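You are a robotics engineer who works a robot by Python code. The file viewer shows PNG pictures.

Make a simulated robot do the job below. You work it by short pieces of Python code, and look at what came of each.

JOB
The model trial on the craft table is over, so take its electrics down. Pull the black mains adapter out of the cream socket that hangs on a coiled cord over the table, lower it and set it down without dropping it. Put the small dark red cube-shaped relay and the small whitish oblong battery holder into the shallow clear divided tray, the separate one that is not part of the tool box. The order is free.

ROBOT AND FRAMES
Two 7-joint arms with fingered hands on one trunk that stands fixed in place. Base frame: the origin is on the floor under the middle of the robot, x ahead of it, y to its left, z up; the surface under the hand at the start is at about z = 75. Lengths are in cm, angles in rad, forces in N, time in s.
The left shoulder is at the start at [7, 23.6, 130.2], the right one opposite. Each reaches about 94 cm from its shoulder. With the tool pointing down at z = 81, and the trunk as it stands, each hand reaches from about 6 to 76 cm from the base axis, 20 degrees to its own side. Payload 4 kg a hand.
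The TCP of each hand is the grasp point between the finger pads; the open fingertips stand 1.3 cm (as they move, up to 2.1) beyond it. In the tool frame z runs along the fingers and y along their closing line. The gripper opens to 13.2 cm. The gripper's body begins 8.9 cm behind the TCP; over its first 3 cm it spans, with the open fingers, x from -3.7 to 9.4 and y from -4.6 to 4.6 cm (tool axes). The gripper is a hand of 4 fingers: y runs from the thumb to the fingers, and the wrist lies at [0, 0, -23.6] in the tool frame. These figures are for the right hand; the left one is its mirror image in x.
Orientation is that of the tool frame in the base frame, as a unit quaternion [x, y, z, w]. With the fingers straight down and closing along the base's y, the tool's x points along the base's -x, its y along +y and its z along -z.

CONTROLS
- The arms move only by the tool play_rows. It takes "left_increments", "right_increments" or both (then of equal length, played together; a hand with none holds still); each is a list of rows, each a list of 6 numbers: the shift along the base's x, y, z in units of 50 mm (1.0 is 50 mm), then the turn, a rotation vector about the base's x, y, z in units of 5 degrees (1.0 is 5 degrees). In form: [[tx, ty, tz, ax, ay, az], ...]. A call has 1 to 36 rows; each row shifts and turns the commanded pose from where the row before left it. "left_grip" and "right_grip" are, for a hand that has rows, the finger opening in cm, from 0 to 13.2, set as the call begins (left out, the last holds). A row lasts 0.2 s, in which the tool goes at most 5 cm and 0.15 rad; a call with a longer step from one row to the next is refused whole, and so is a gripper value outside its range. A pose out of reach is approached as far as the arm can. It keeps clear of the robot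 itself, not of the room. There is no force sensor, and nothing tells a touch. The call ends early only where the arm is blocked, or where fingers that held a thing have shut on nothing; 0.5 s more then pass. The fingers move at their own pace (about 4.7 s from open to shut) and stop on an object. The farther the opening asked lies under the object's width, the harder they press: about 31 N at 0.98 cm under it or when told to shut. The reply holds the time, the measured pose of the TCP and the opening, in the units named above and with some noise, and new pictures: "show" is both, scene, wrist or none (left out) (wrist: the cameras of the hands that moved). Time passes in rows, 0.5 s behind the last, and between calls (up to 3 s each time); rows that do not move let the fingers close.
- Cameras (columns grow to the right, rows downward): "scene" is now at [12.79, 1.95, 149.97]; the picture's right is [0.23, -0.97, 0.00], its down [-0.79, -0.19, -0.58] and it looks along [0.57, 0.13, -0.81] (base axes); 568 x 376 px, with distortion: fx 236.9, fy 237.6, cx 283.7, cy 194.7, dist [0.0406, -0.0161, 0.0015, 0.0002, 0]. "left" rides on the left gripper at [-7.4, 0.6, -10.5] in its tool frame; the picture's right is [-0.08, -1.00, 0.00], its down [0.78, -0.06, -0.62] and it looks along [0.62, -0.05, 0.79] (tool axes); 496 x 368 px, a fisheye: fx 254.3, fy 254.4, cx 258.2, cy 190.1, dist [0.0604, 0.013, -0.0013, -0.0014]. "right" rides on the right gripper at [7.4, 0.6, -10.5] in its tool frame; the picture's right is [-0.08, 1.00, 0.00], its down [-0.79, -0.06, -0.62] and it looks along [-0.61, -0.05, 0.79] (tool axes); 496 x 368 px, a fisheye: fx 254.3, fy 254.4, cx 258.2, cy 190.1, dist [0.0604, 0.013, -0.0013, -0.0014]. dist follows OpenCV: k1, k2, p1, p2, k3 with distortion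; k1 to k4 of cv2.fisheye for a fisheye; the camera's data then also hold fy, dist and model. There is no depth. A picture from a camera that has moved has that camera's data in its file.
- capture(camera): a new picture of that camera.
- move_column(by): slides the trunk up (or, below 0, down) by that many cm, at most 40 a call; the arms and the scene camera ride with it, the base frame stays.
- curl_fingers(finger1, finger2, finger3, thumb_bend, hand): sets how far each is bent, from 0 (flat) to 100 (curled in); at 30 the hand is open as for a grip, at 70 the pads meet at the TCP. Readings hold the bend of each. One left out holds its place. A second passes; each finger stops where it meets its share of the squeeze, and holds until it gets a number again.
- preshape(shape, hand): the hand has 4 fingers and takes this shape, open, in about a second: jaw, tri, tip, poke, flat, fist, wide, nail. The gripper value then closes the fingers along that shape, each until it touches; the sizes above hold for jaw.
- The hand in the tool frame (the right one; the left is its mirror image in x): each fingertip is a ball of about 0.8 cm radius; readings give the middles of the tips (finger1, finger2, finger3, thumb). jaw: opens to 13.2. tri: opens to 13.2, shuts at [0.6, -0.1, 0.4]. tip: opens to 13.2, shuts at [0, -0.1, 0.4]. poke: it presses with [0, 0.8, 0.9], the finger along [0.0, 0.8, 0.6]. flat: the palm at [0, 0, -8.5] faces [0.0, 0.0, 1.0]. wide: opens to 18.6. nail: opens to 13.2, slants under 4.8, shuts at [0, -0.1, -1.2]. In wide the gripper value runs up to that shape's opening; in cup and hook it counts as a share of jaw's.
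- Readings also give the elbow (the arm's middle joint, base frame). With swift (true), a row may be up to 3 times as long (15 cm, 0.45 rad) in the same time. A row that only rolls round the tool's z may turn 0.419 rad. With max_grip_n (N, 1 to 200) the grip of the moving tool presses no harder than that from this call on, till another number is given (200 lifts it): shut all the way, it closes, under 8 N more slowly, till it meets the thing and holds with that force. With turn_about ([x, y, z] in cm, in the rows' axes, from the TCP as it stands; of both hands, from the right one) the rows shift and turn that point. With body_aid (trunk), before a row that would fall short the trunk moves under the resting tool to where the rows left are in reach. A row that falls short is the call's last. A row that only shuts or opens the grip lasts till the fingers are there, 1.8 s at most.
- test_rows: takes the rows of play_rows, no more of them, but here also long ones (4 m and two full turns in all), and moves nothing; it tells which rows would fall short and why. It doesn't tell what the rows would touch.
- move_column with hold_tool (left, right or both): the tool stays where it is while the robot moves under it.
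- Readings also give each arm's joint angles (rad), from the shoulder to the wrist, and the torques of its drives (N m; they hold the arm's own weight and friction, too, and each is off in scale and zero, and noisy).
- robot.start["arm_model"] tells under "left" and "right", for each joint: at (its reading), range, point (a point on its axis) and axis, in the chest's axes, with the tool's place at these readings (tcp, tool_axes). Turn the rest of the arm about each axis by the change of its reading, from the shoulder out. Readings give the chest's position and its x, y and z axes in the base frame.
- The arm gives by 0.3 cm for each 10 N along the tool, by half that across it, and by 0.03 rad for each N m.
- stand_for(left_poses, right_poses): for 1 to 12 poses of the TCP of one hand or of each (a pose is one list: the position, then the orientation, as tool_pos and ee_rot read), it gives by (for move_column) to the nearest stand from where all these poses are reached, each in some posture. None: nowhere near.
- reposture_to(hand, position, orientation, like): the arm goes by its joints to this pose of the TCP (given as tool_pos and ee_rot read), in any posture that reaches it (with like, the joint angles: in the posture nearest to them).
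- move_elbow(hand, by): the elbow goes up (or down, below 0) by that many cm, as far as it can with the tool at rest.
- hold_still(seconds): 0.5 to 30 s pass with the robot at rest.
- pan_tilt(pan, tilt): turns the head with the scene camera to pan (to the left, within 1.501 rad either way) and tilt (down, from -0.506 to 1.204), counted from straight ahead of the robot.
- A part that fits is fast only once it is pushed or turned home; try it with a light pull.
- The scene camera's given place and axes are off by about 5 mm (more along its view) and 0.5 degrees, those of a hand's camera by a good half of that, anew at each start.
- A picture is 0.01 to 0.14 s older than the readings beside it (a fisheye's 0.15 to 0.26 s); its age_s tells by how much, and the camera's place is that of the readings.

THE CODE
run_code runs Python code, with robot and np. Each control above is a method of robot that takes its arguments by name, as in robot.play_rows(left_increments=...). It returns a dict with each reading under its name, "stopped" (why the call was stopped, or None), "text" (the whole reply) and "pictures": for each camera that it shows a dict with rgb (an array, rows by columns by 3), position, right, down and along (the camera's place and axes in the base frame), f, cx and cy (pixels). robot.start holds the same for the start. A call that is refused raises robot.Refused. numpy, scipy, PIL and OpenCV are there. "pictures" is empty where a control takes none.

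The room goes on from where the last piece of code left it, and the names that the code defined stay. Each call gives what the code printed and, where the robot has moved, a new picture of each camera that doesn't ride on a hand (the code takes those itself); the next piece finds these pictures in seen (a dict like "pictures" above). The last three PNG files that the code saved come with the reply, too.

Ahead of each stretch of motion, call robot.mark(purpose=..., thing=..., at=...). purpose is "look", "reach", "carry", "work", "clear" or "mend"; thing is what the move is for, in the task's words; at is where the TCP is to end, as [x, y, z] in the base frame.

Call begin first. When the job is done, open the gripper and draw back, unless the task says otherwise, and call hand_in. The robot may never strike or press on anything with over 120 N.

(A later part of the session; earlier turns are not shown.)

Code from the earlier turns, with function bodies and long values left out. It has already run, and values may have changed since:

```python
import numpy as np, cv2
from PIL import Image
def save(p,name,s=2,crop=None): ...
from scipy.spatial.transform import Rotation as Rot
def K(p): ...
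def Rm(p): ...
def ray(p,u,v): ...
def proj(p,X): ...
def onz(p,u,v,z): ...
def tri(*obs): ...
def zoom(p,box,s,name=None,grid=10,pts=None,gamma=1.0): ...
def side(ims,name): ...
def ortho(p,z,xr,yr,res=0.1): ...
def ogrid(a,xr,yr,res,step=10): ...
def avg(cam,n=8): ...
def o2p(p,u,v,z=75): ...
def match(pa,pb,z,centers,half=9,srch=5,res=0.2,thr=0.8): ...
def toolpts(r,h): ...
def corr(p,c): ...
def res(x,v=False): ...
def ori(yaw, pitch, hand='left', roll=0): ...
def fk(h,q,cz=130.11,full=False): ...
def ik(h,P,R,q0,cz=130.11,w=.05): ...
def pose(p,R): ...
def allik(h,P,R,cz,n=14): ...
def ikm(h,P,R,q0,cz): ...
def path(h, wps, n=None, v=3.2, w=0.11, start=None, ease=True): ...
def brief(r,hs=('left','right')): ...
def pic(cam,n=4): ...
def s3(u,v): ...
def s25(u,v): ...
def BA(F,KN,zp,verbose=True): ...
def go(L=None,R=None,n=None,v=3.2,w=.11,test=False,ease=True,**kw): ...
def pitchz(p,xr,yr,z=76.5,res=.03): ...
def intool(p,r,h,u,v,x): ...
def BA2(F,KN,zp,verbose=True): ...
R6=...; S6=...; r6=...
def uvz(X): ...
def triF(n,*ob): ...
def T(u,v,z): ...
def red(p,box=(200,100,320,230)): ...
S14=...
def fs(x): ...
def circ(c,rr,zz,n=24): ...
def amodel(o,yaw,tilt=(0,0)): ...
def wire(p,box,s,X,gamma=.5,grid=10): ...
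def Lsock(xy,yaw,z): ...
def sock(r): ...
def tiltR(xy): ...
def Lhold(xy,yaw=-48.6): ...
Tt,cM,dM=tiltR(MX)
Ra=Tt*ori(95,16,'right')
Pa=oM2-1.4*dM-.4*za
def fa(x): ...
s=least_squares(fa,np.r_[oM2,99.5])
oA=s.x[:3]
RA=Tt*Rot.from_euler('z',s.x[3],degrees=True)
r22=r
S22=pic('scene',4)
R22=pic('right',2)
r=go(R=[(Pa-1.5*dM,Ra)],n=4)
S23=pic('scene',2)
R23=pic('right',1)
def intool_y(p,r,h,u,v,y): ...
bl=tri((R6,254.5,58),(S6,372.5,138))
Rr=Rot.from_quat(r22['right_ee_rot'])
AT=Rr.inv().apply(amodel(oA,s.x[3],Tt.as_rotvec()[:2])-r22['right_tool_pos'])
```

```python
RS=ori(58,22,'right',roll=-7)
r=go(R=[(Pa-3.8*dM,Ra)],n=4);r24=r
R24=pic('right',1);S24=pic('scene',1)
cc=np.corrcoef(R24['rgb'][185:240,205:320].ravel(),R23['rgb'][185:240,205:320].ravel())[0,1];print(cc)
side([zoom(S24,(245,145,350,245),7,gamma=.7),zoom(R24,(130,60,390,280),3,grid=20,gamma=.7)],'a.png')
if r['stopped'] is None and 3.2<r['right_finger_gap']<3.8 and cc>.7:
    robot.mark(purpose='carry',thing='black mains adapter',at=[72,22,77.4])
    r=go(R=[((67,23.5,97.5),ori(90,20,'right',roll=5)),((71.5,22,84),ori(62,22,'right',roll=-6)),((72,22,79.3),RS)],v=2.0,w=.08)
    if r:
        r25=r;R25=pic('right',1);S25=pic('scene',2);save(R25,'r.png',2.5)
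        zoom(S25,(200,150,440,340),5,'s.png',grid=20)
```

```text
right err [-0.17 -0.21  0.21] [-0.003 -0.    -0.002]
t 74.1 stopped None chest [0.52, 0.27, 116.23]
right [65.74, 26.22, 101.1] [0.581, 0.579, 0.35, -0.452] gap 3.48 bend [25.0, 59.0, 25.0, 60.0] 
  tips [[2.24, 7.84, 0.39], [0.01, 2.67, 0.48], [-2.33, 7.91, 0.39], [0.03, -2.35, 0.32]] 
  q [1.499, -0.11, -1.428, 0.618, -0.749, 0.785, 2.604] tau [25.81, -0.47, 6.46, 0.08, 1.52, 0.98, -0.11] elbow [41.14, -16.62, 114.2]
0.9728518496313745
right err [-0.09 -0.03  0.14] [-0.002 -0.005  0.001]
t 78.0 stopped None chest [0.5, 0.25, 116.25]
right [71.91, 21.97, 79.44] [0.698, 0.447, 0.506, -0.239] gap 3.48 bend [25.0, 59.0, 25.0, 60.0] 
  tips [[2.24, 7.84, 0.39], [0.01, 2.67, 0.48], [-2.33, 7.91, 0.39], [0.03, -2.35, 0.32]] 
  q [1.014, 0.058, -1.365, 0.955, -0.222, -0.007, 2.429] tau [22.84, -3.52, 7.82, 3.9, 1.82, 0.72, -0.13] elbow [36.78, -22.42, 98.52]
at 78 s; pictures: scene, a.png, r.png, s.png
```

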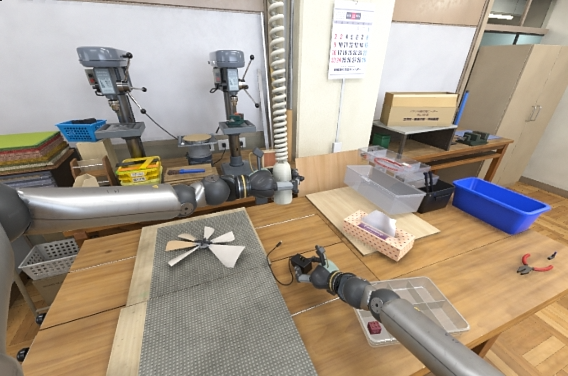

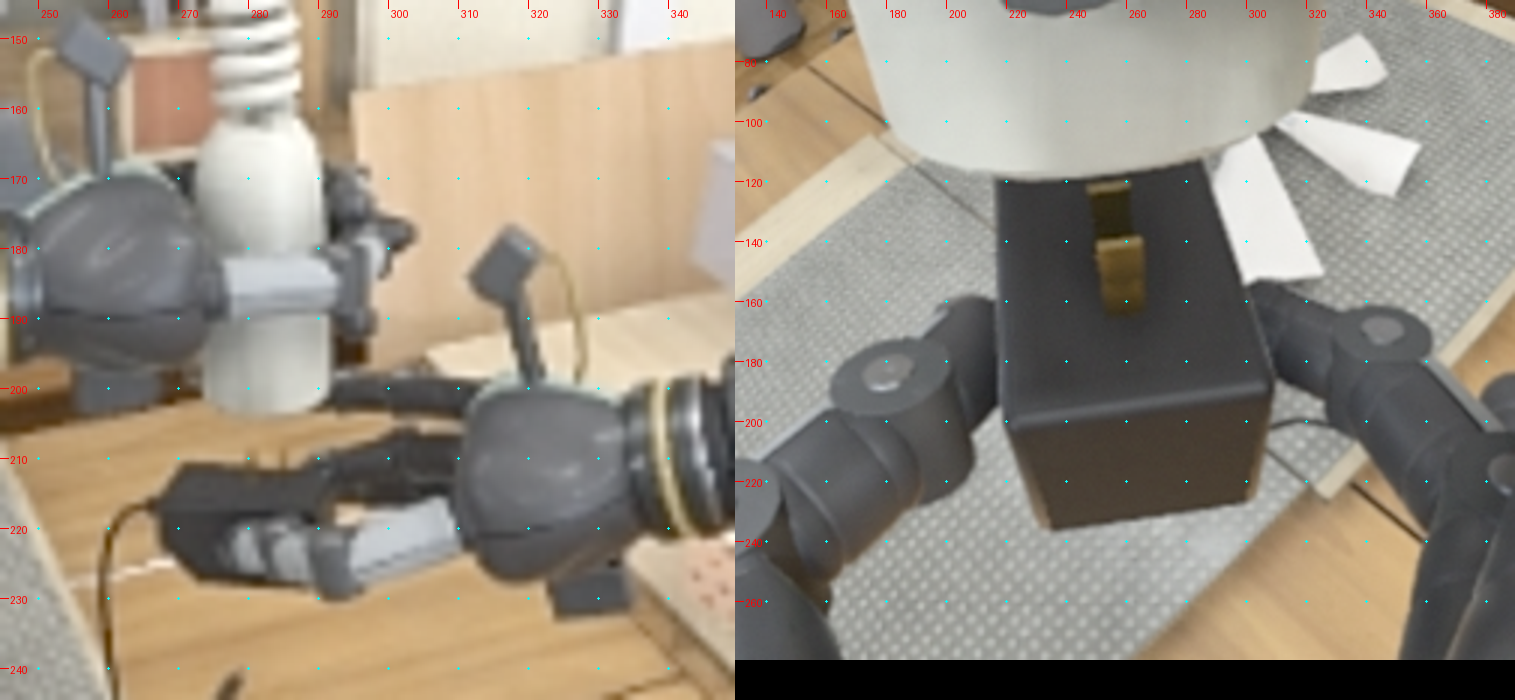

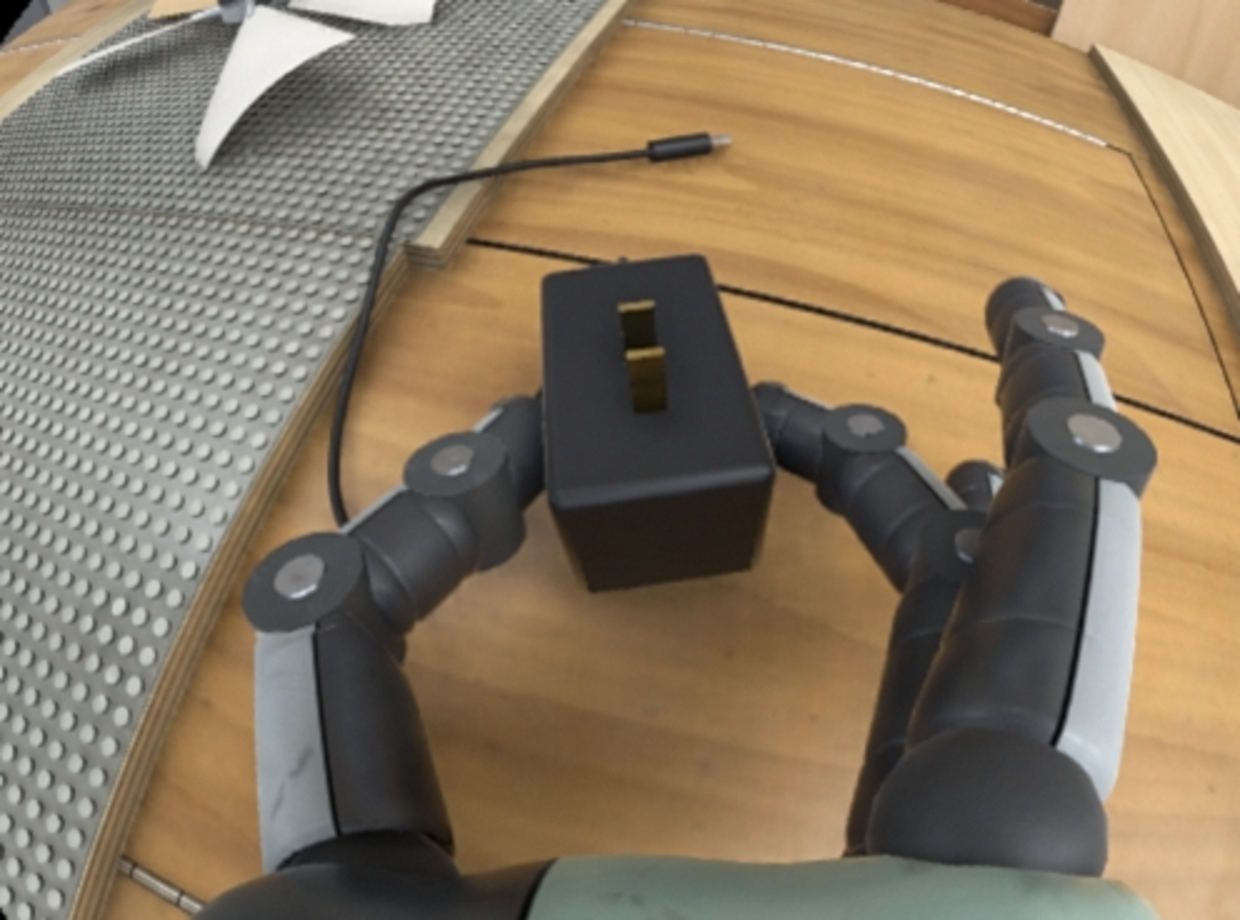

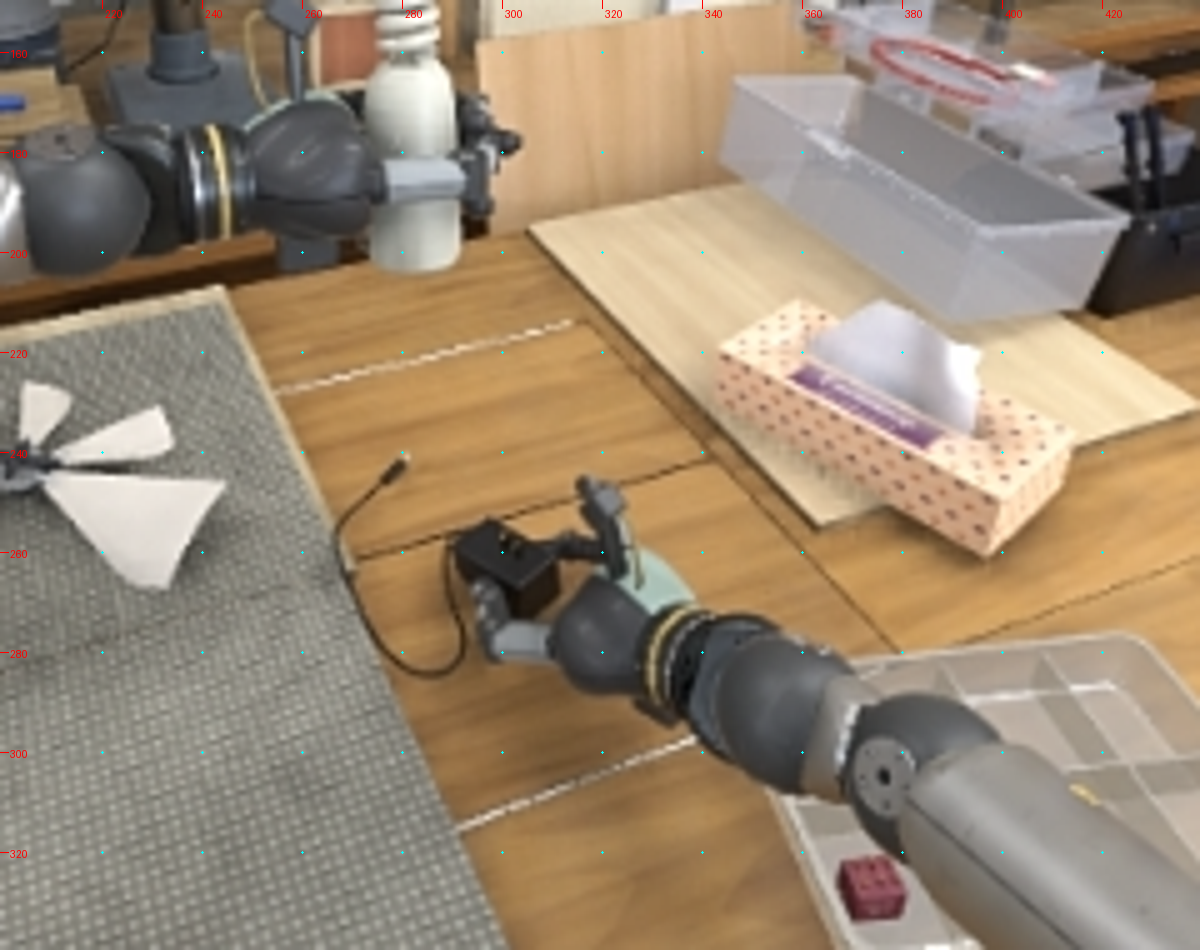

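```python
R25=pic('right',2);S25=pic('scene',4)
Rr=Rot.from_quat(r25['right_ee_rot']);AW=Rr.apply(AT)+r25['right_tool_pos'];print(AW[[3,4,9,8]].round(1))
print([onz(S25,*uv,75.2)[:2].round(1).tolist() for uv in[(289.3,263),(290.3,270),(292.3,277),(290.5,283),(283,284.2),(275,278)]])
print('bump',(Rr.apply([[-5.8,-1.5,-10.4],[-5.8,1.5,-10.4],[-5.8,1.5,-13.5]])+r25['right_tool_pos']).round(1))
print('mat z',pitchz(R25,(56,64),(30,40),res=.06))
side([zoom(S25,(260,232,335,295),14,gamma=.7),zoom(R25,(190,85,310,160),7,gamma=.7)],'a.png')
```

```text
[[71.5 24.8 77. ]
 [69.5 20.4 77.6]
 [73.  18.8 78. ]
 [75.  23.2 77.4]]
[[74.7, 27.8], [71.8, 26.2], [69.1, 24.4], [66.6, 24.1], [65.1, 26.2], [66.4, 29.7]]
bump [[65.  12.3 77.8]
 [67.6 10.9 78.2]
 [66.   8.4 79.3]]
mat z [np.float64(76.77), np.float64(76.77)]
at 78 s; pictures: a.png
```

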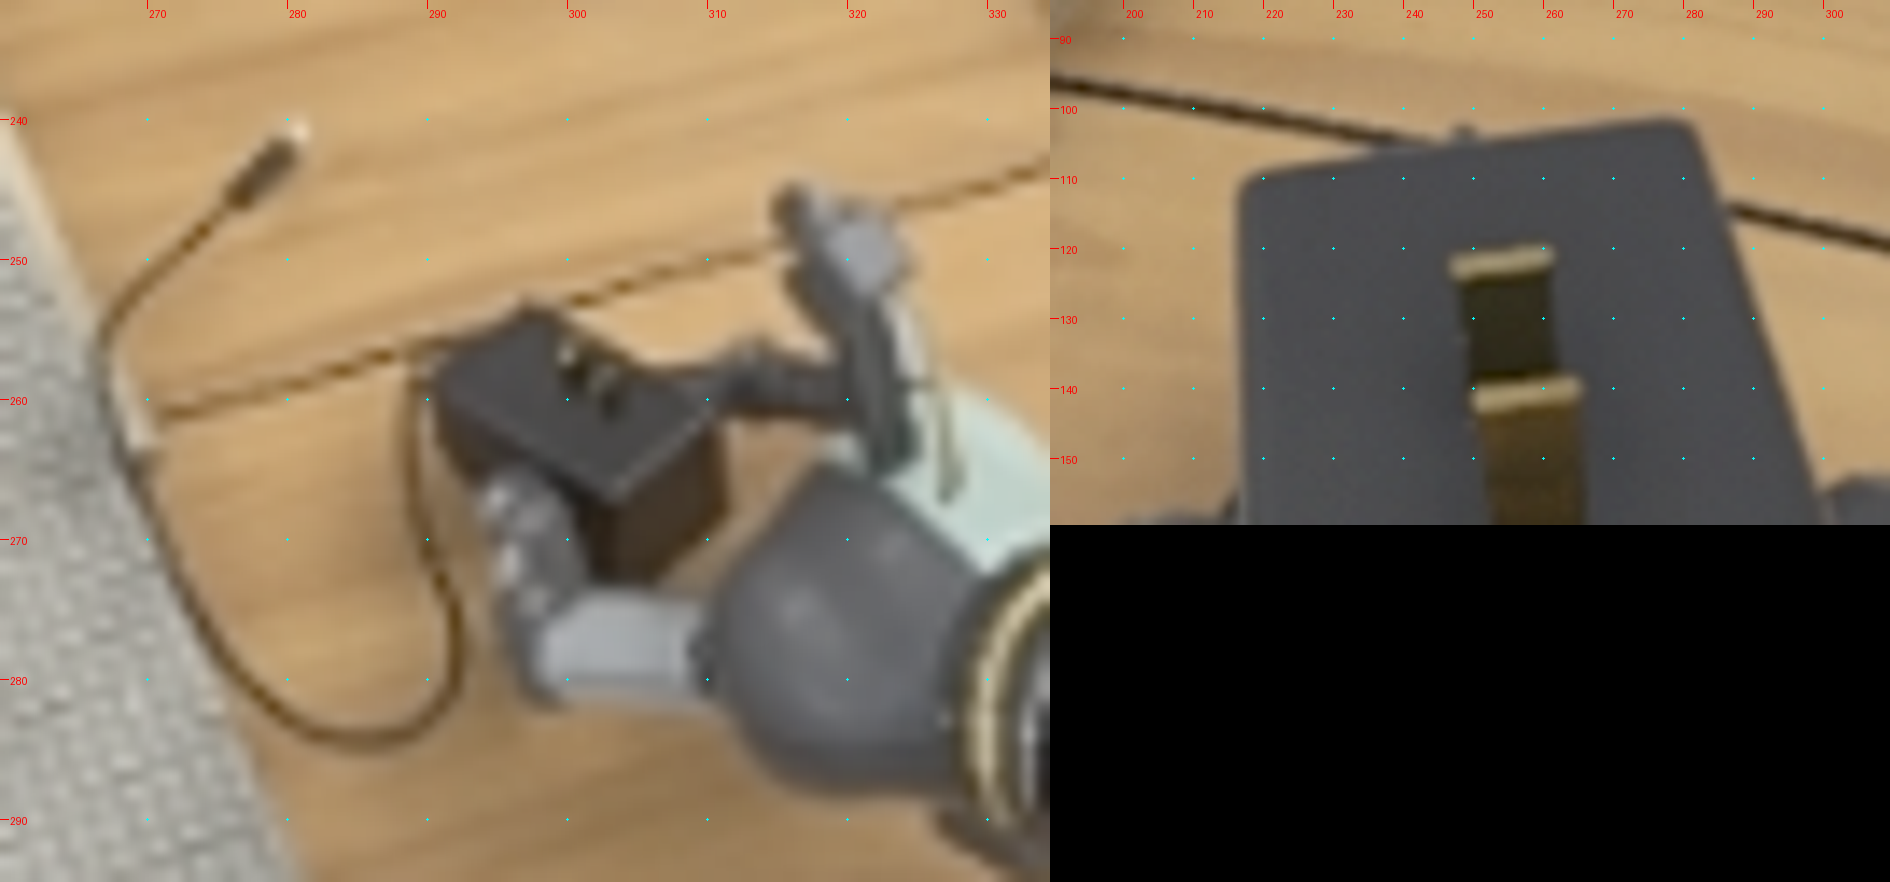

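```python
robot.mark(purpose='carry',thing='black mains adapter',at=[72.9,21.55,77.3])
r=go(R=[((72.8,21.6,78.2),RS),((72.9,21.55,77.3),RS)],n=6);r26=r
R26=pic('right',1);S26=pic('scene',4)
side([zoom(S26,(260,232,345,300),11,gamma=.7),zoom(R26,(100,70,420,280),3,grid=20,gamma=.7)],'a.png')
```

```text
right err [-0.23 -0.11  0.31] [ 0.001 -0.006  0.001]
t 79.4 stopped None chest [0.38, 0.23, 116.19]
right [72.67, 21.44, 77.61] [0.697, 0.446, 0.507, -0.24] gap 3.47 bend [25.0, 59.0, 25.0, 60.0] 
  tips [[2.24, 7.84, 0.39], [0.01, 2.67, 0.48], [-2.33, 7.91, 0.39], [0.03, -2.35, 0.32]] 
  q [1.002, 0.023, -1.365, 0.848, -0.206, 0.065, 2.4] tau [19.88, -3.55, 5.69, 2.23, 0.89, 0.35, -0.27] elbow [36.68, -21.4, 98.02]
at 79 s; pictures: scene, a.png
```

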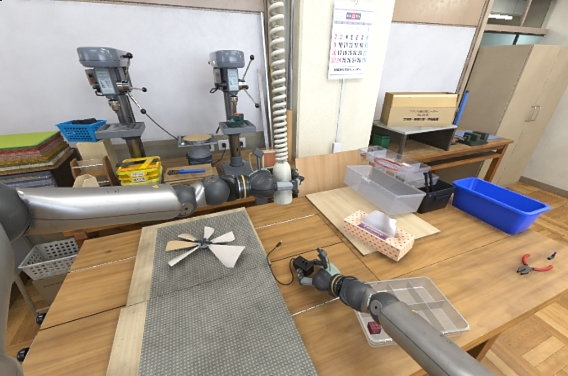

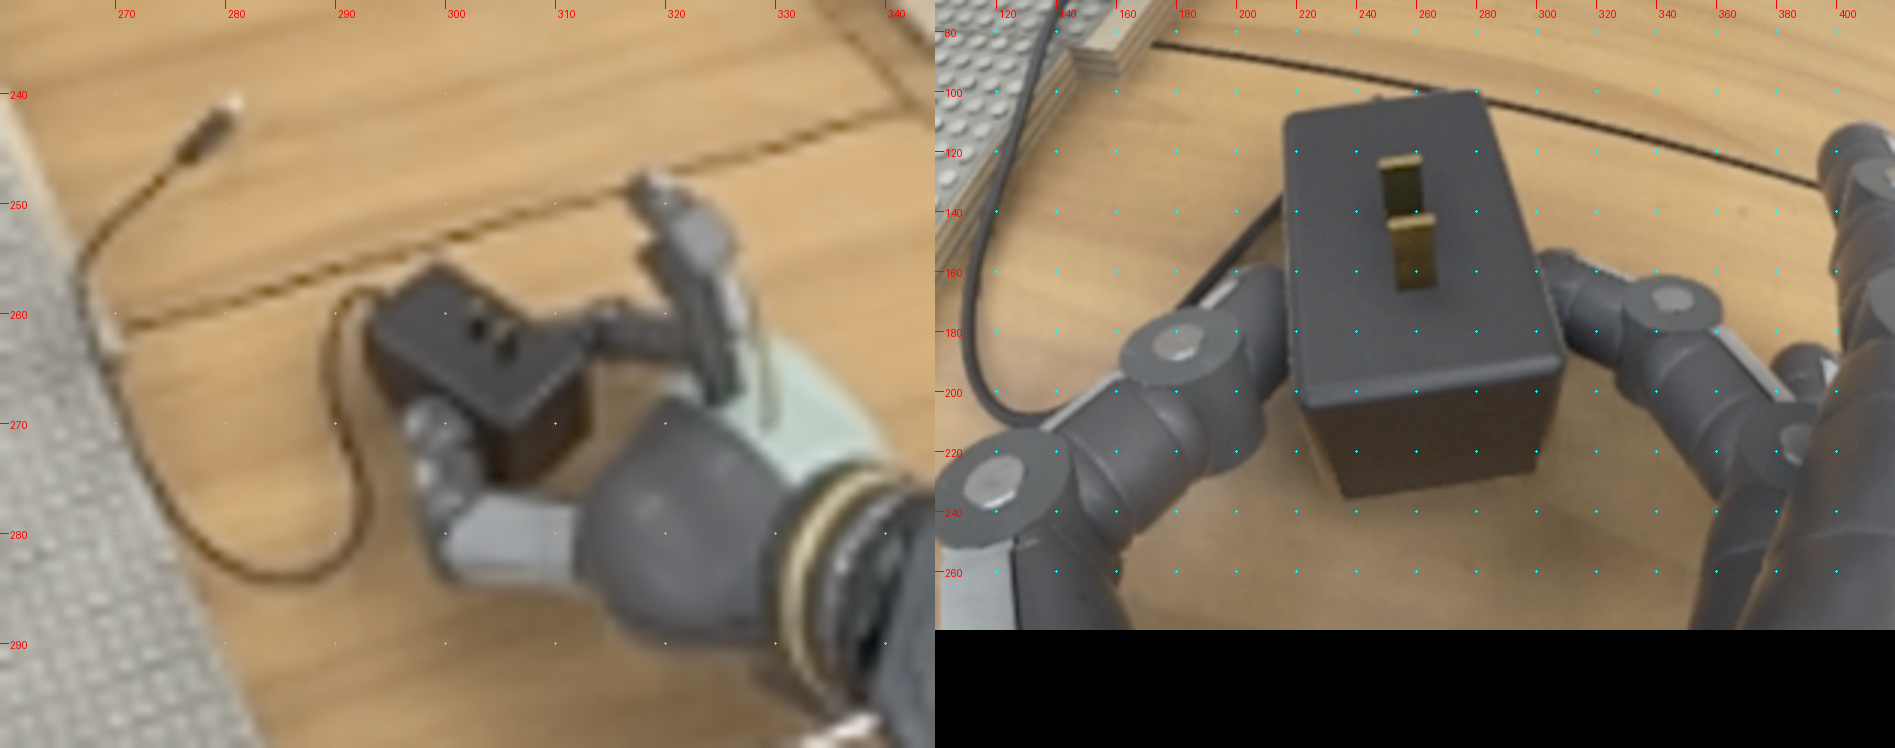

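```python
robot.mark(purpose='clear',thing='black mains adapter',at=[63,-2,99])
r=robot.play_rows(right_increments=[[0]*6],right_grip=6.5);brief(r,['right'])
R27=pic('right',1);save(R27,'r.png',2)
def Lh2(xy): P,R=Lhold(xy);return (P,R*Rot.from_euler('z',2,degrees=True))
robot.mark(purpose='carry',thing='cream socket',at=[90,39.6,110.25])
r=go(L=[Lh2((70.5,29.9)),Lh2((75,33.2)),Lh2((80,36.8))],R=[((71.3,19.3,82.5),RS),((63,-2,99),ori(58,28,'right',roll=-10))],n=16)
if r:
    S28=pic('scene',4);L28=pic('left',1)
    side([zoom(S28,(200,110,400,330),4,grid=20),zoom(L28,(80,0,440,368),2,grid=20)],'s.png')
```

```text
t 81.1 stopped None chest [0.43, 0.25, 116.3]
right [72.72, 21.41, 77.6] [0.698, 0.447, 0.506, -0.239] gap 6.47 bend [2.0, 50.0, 7.0, 50.0] 
  tips [[2.27, 10.07, -1.13], [-0.06, 4.09, 0.5], [-2.31, 9.55, -0.52], [-0.04, -4.26, 0.36]] 
  q [1.0, 0.023, -1.367, 0.85, -0.208, 0.061, 2.398] tau [22.24, -3.11, 6.8, 3.17, 1.59, 0.72, -0.2] elbow [36.72, -21.33, 98.05]
left err [-0.07  0.18  0.03] [-0.004 -0.002 -0.002]
right err [-0.24 -0.15  0.2 ] [0.001 0.001 0.003]
t 85.4 stopped None chest [0.4, 0.1, 116.38]
left [83.94, 32.58, 110.42] [0.288, 0.645, -0.295, 0.643] gap 2.77 bend [93.0, 74.0, 93.0, 85.0] 
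  tips [[-2.31, -2.21, -2.94], [-0.03, 0.55, -0.35], [2.32, -2.32, -2.9], [0.01, 1.24, -2.45]] 
  q [1.573, 0.791, -1.981, 0.764, 0.6, 0.784, -2.712] tau [24.82, -1.25, 8.23, -2.87, 1.76, -0.12, 0.24] elbow [33.43, 46.09, 115.33]
right [62.76, -2.15, 99.2] [0.71, 0.48, 0.47, -0.211] gap 6.48 bend [3.0, 50.0, 2.0, 50.0] 
  tips [[2.25, 10.0, -0.92], [-0.06, 4.09, 0.5], [-2.35, 10.17, -1.06], [-0.04, -4.26, 0.36]] 
  q [1.206, 0.85, -1.141, 1.923, -0.698, -0.103, 2.824] tau [18.54, 2.46, 9.55, 0.91, 1.78, 0.3, -0.2] elbow [30.69, -47.81, 108.96]
at 85 s; pictures: scene, r.png, s.png
```

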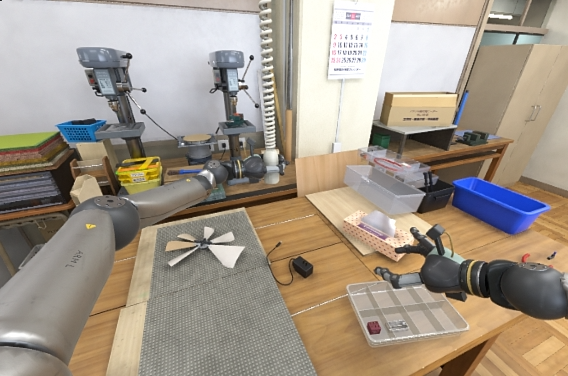

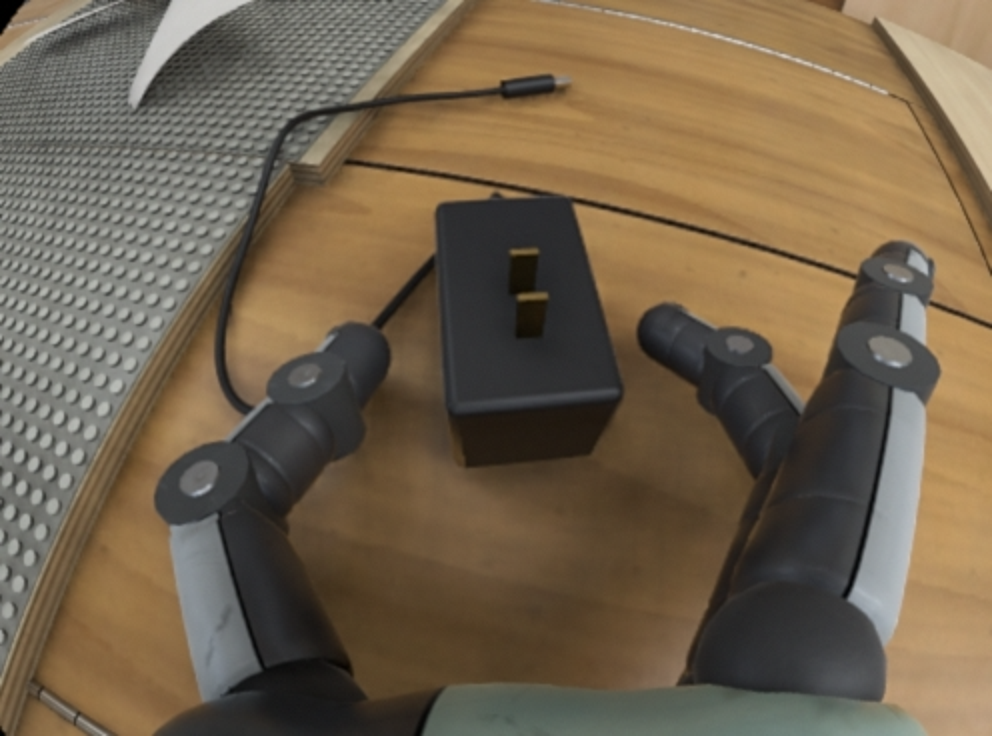

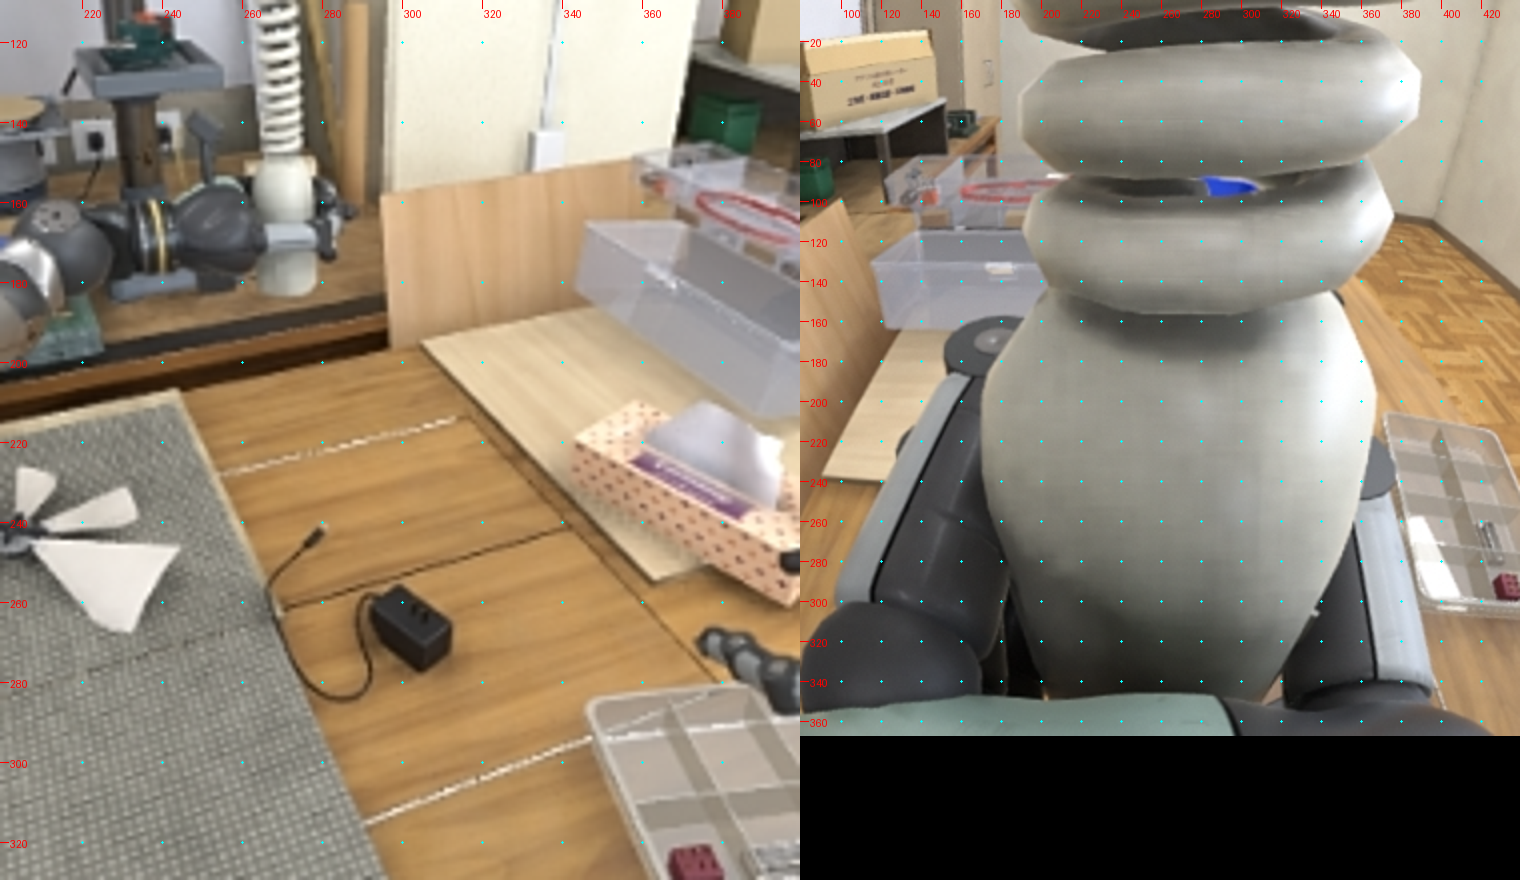

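```python
r=robot.curl_fingers(finger1=66,finger2=66,finger3=66,thumb_bend=66,hand='left');brief(r,['left'])
L29=pic('left',1);S29=pic('scene',1)
RE=ori(-22,0);zE=RE.as_matrix()[:,2];PE=np.array([85.8,41.3,110.25])+RE.apply([0,-.5,4.3])
side([zoom(S29,(220,110,310,200),8,grid=20),zoom(L29,(80,0,440,368),2,grid=20)],'a.png')
if max(r['left_bend'])<80:
    r=go(L=[(PE,RE)],n=12)
    if r:
        L30=pic('left',1);S30=pic('scene',1)
        C=np.vstack([circ((85.8,41.3),2.5,zz) for zz in(104.4,110,112.5)])
        side([zoom(S30,(220,110,310,200),8,grid=20),zoom(L30,(80,0,440,368),2,grid=20,pts=proj(L30,C))],'s.png')
```

```text
t 86.7 stopped None chest [0.4, 0.1, 116.39]
left [83.92, 32.53, 110.44] [0.286, 0.645, -0.294, 0.645] gap 1.64 bend [72.0, 66.0, 72.0, 65.0] 
  tips [[-2.32, 0.57, -0.11], [0.02, 1.5, 0.45], [2.3, 0.54, -0.05], [-0.06, -1.41, 0.12]] 
  q [1.573, 0.791, -1.979, 0.766, 0.602, 0.782, -2.712] tau [24.32, -1.3, 7.34, -2.98, 1.68, -0.32, 0.01] elbow [33.43, 46.09, 115.33]
left err [ 0.03  0.13 -0.1 ] [-0.002  0.005 -0.009]
t 90.1 stopped None chest [0.39, 0.1, 116.39]
left [89.63, 39.36, 110.15] [0.137, 0.695, -0.139, 0.692] gap 2.31 bend [66.0, 66.0, 66.0, 66.0] 
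  tips [[-2.32, 1.36, 0.58], [0.02, 1.5, 0.45], [2.36, 1.47, 0.56], [-0.02, -1.59, 0.35]] 
  q [1.679, 0.829, -2.105, 0.93, 0.412, 0.239, -2.805] tau [23.62, -2.81, 8.24, -3.65, 2.08, -0.28, 0.08] elbow [32.71, 47.46, 117.28]
at 90 s; pictures: scene, a.png, s.png
```

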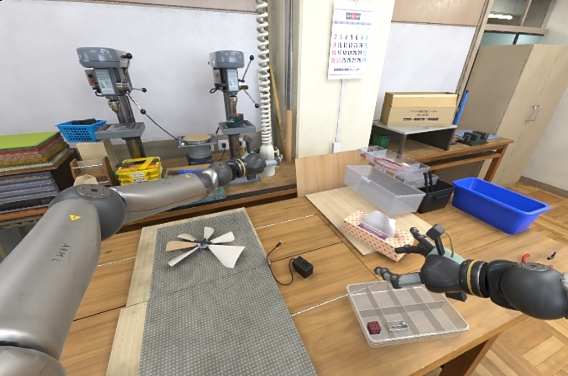

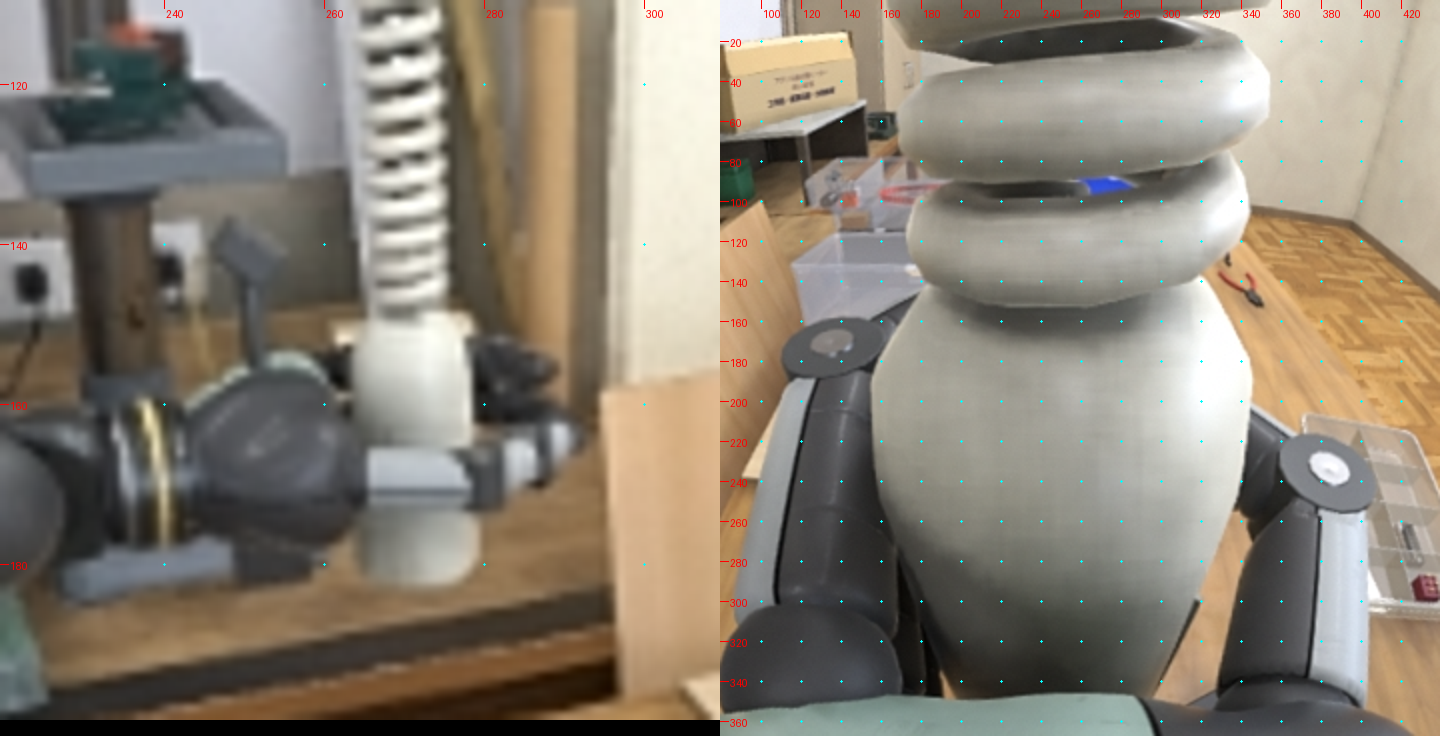

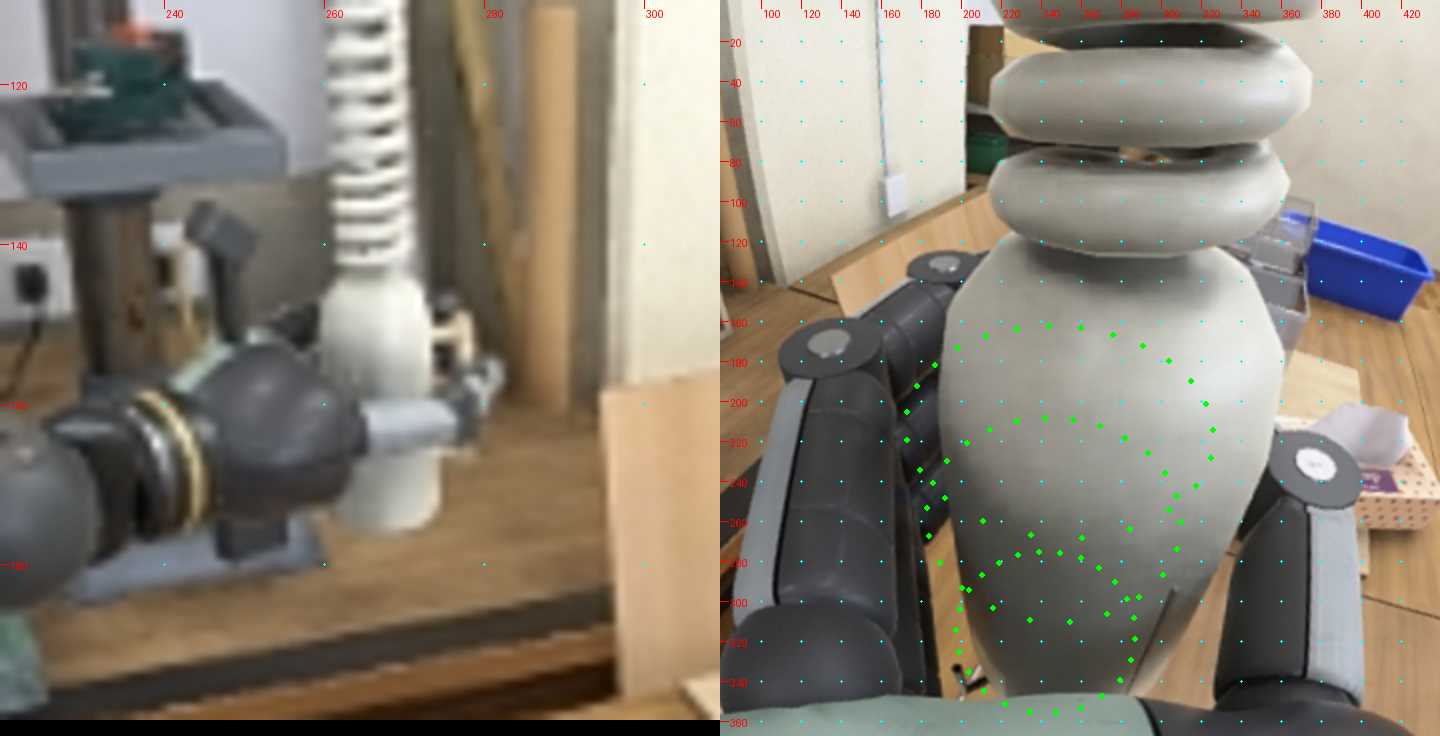

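```python
PB=PE-15*zE
robot.mark(purpose='clear',thing='cream socket',at=[float(x) for x in PB])
r=robot.play_rows(left_increments=[[0]*6],left_grip=13.2);brief(r,['left'])
if r['left_finger_gap']>6.5:
    r=go(L=[(PE-8*zE,ori(-22,0,roll=-3)),(PB,ori(-22,3,roll=-9))],n=9)
    ps=[pic('scene',1) for i in range(5)];S31=pic('scene',4);L31=pic('left',1);R31=pic('right',2)
    save(S31,'s.png',3);side([Image.fromarray(L31['rgb']).resize((893,662)),Image.fromarray(R31['rgb']).resize((893,662))],'l.png')
    d=np.abs(S31['rgb'].astype(int)-S14['rgb']).max(2);Image.fromarray(np.clip(d*3,0,255).astype(np.uint8)).resize((1136,752)).save('d.png')
```

```text
t 92.6 stopped None chest [0.39, 0.1, 116.39]
left [89.63, 39.34, 110.15] [0.135, 0.695, -0.137, 0.692] gap 13.18 bend [30.0, 30.0, 30.0, 30.0] 
  tips [[-2.31, 7.45, 0.51], [-0.02, 7.45, 0.5], [2.26, 7.32, 0.5], [0.01, -7.59, 0.35]] 
  q [1.679, 0.829, -2.105, 0.932, 0.412, 0.239, -2.805] tau [24.34, -2.26, 7.99, -3.67, 1.9, -0.38, 0.03] elbow [32.71, 47.46, 117.28]
left err [-0.02  0.19  0.04] [-0.002  0.004  0.003]
t 94.9 stopped None chest [0.35, 0.09, 116.24]
left [75.67, 45.03, 110.29] [0.08, 0.722, -0.184, 0.662] gap 13.16 bend [30.0, 30.0, 30.0, 30.0] 
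  tips [[-2.31, 7.45, 0.51], [-0.02, 7.45, 0.5], [2.26, 7.32, 0.5], [0.01, -7.63, 0.45]] 
  q [1.965, 1.309, -2.22, 1.517, 0.23, 0.197, -2.878] tau [16.8, -6.64, 10.79, -1.66, 2.0, -0.13, -0.05] elbow [18.27, 56.35, 118.66]
at 95 s; pictures: scene, s.png, l.png, d.png
```

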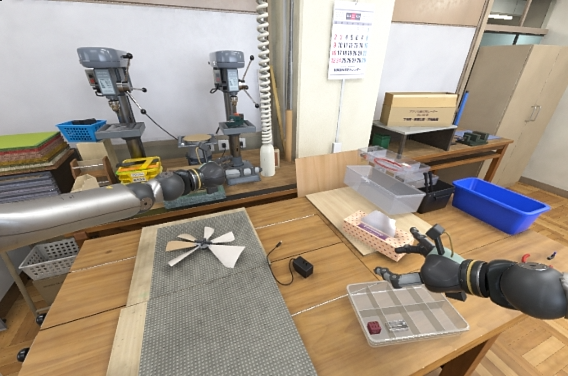

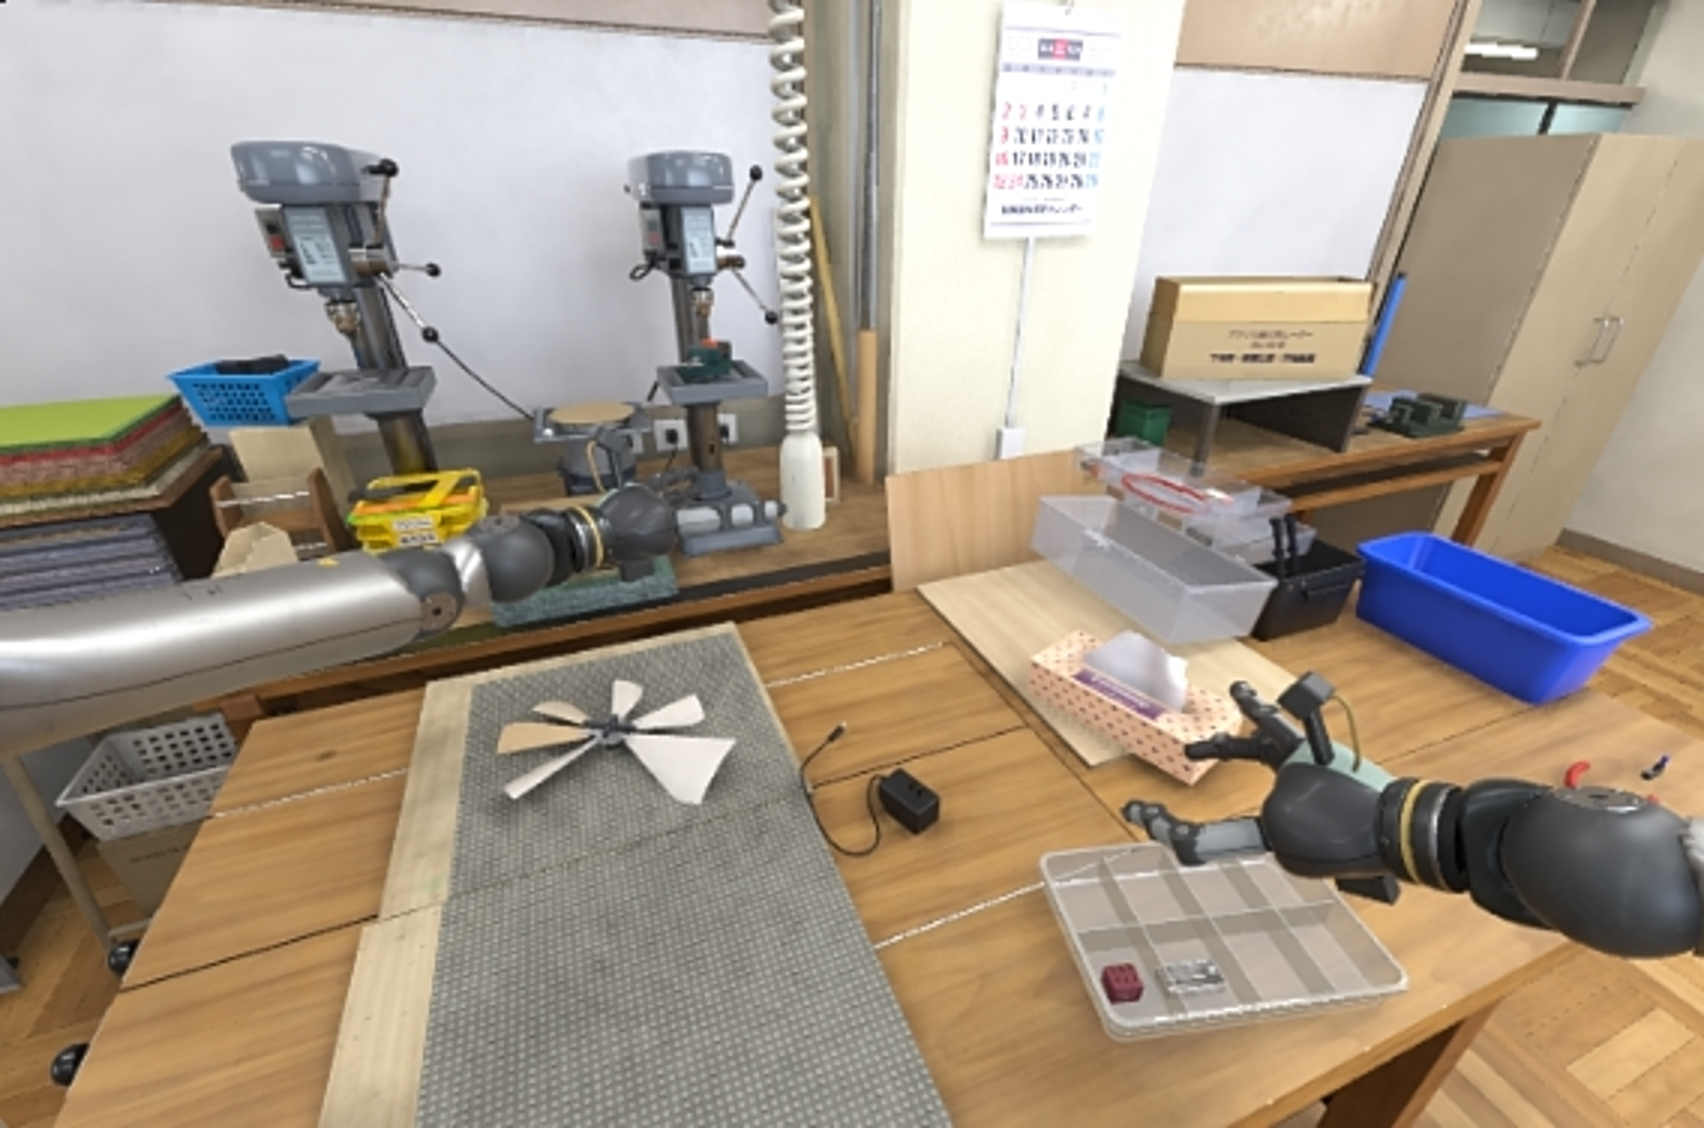

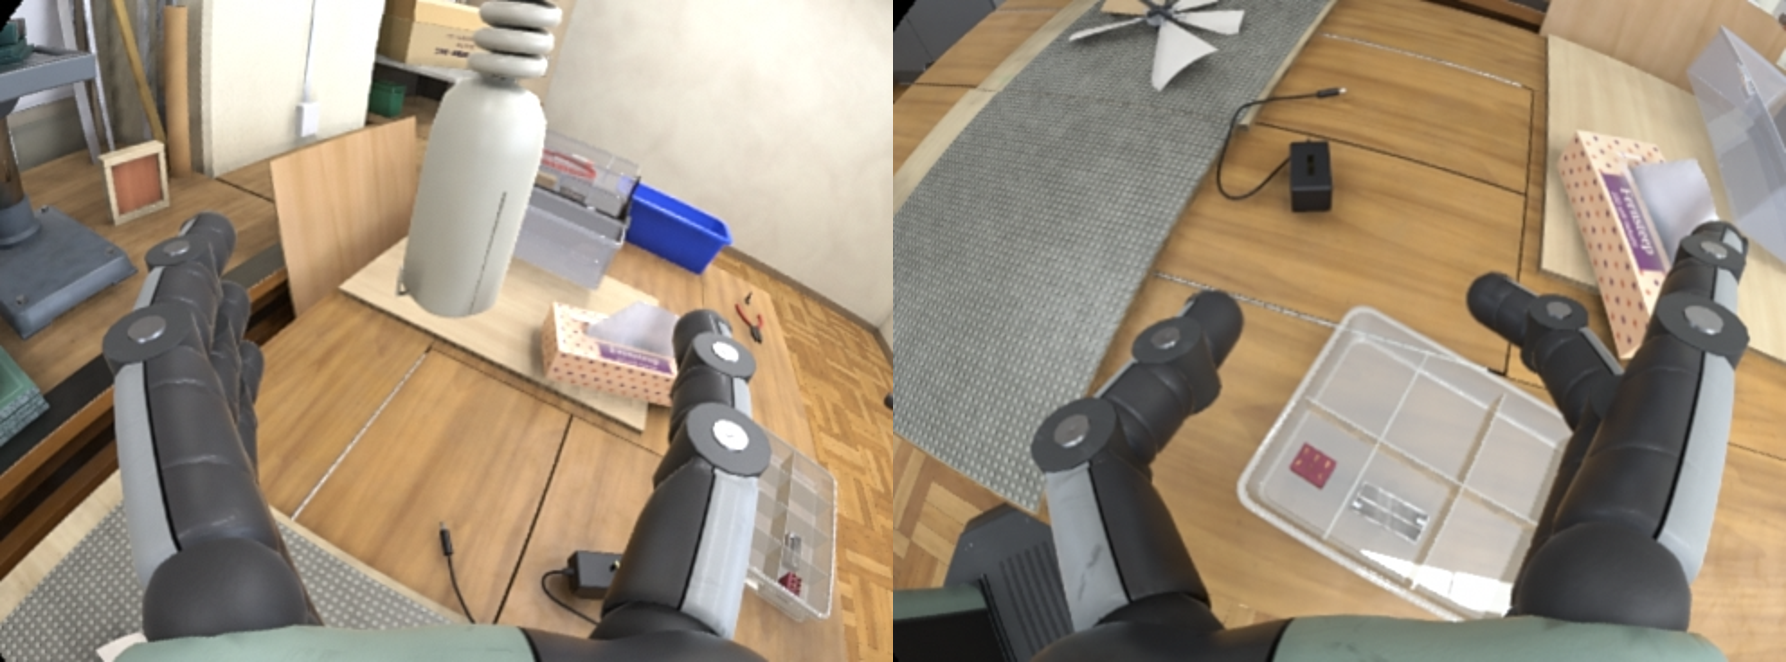

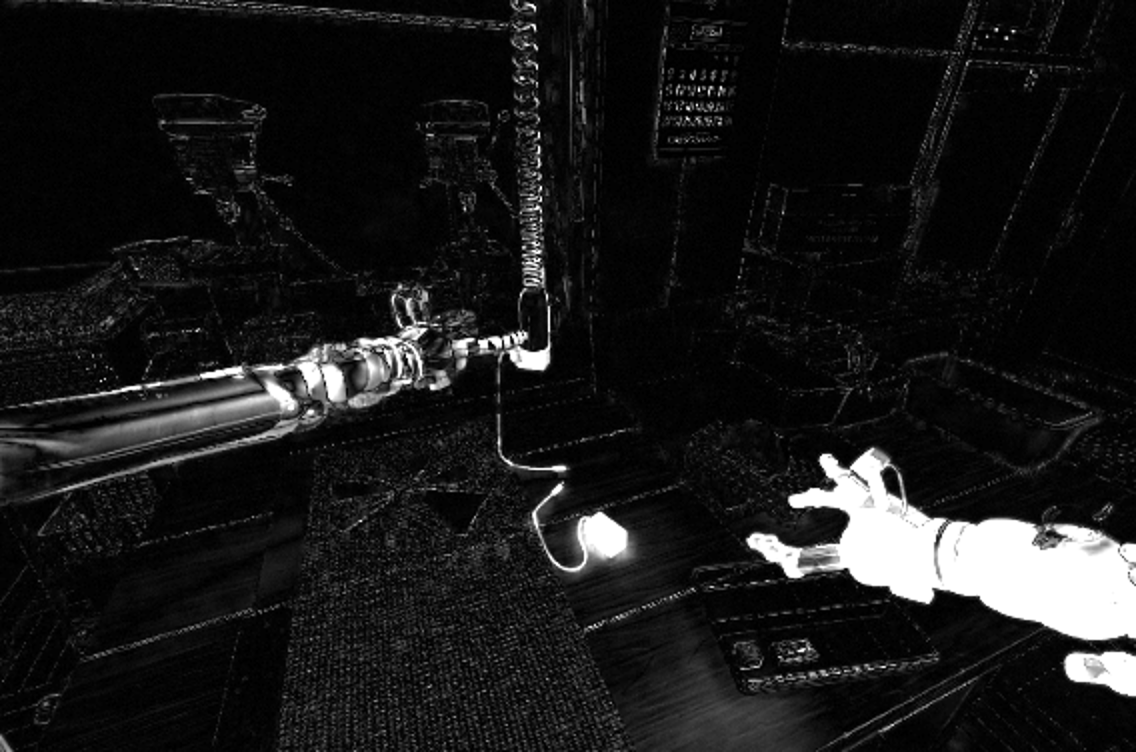

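Request:
hand_in()

```text
Handed in.
```

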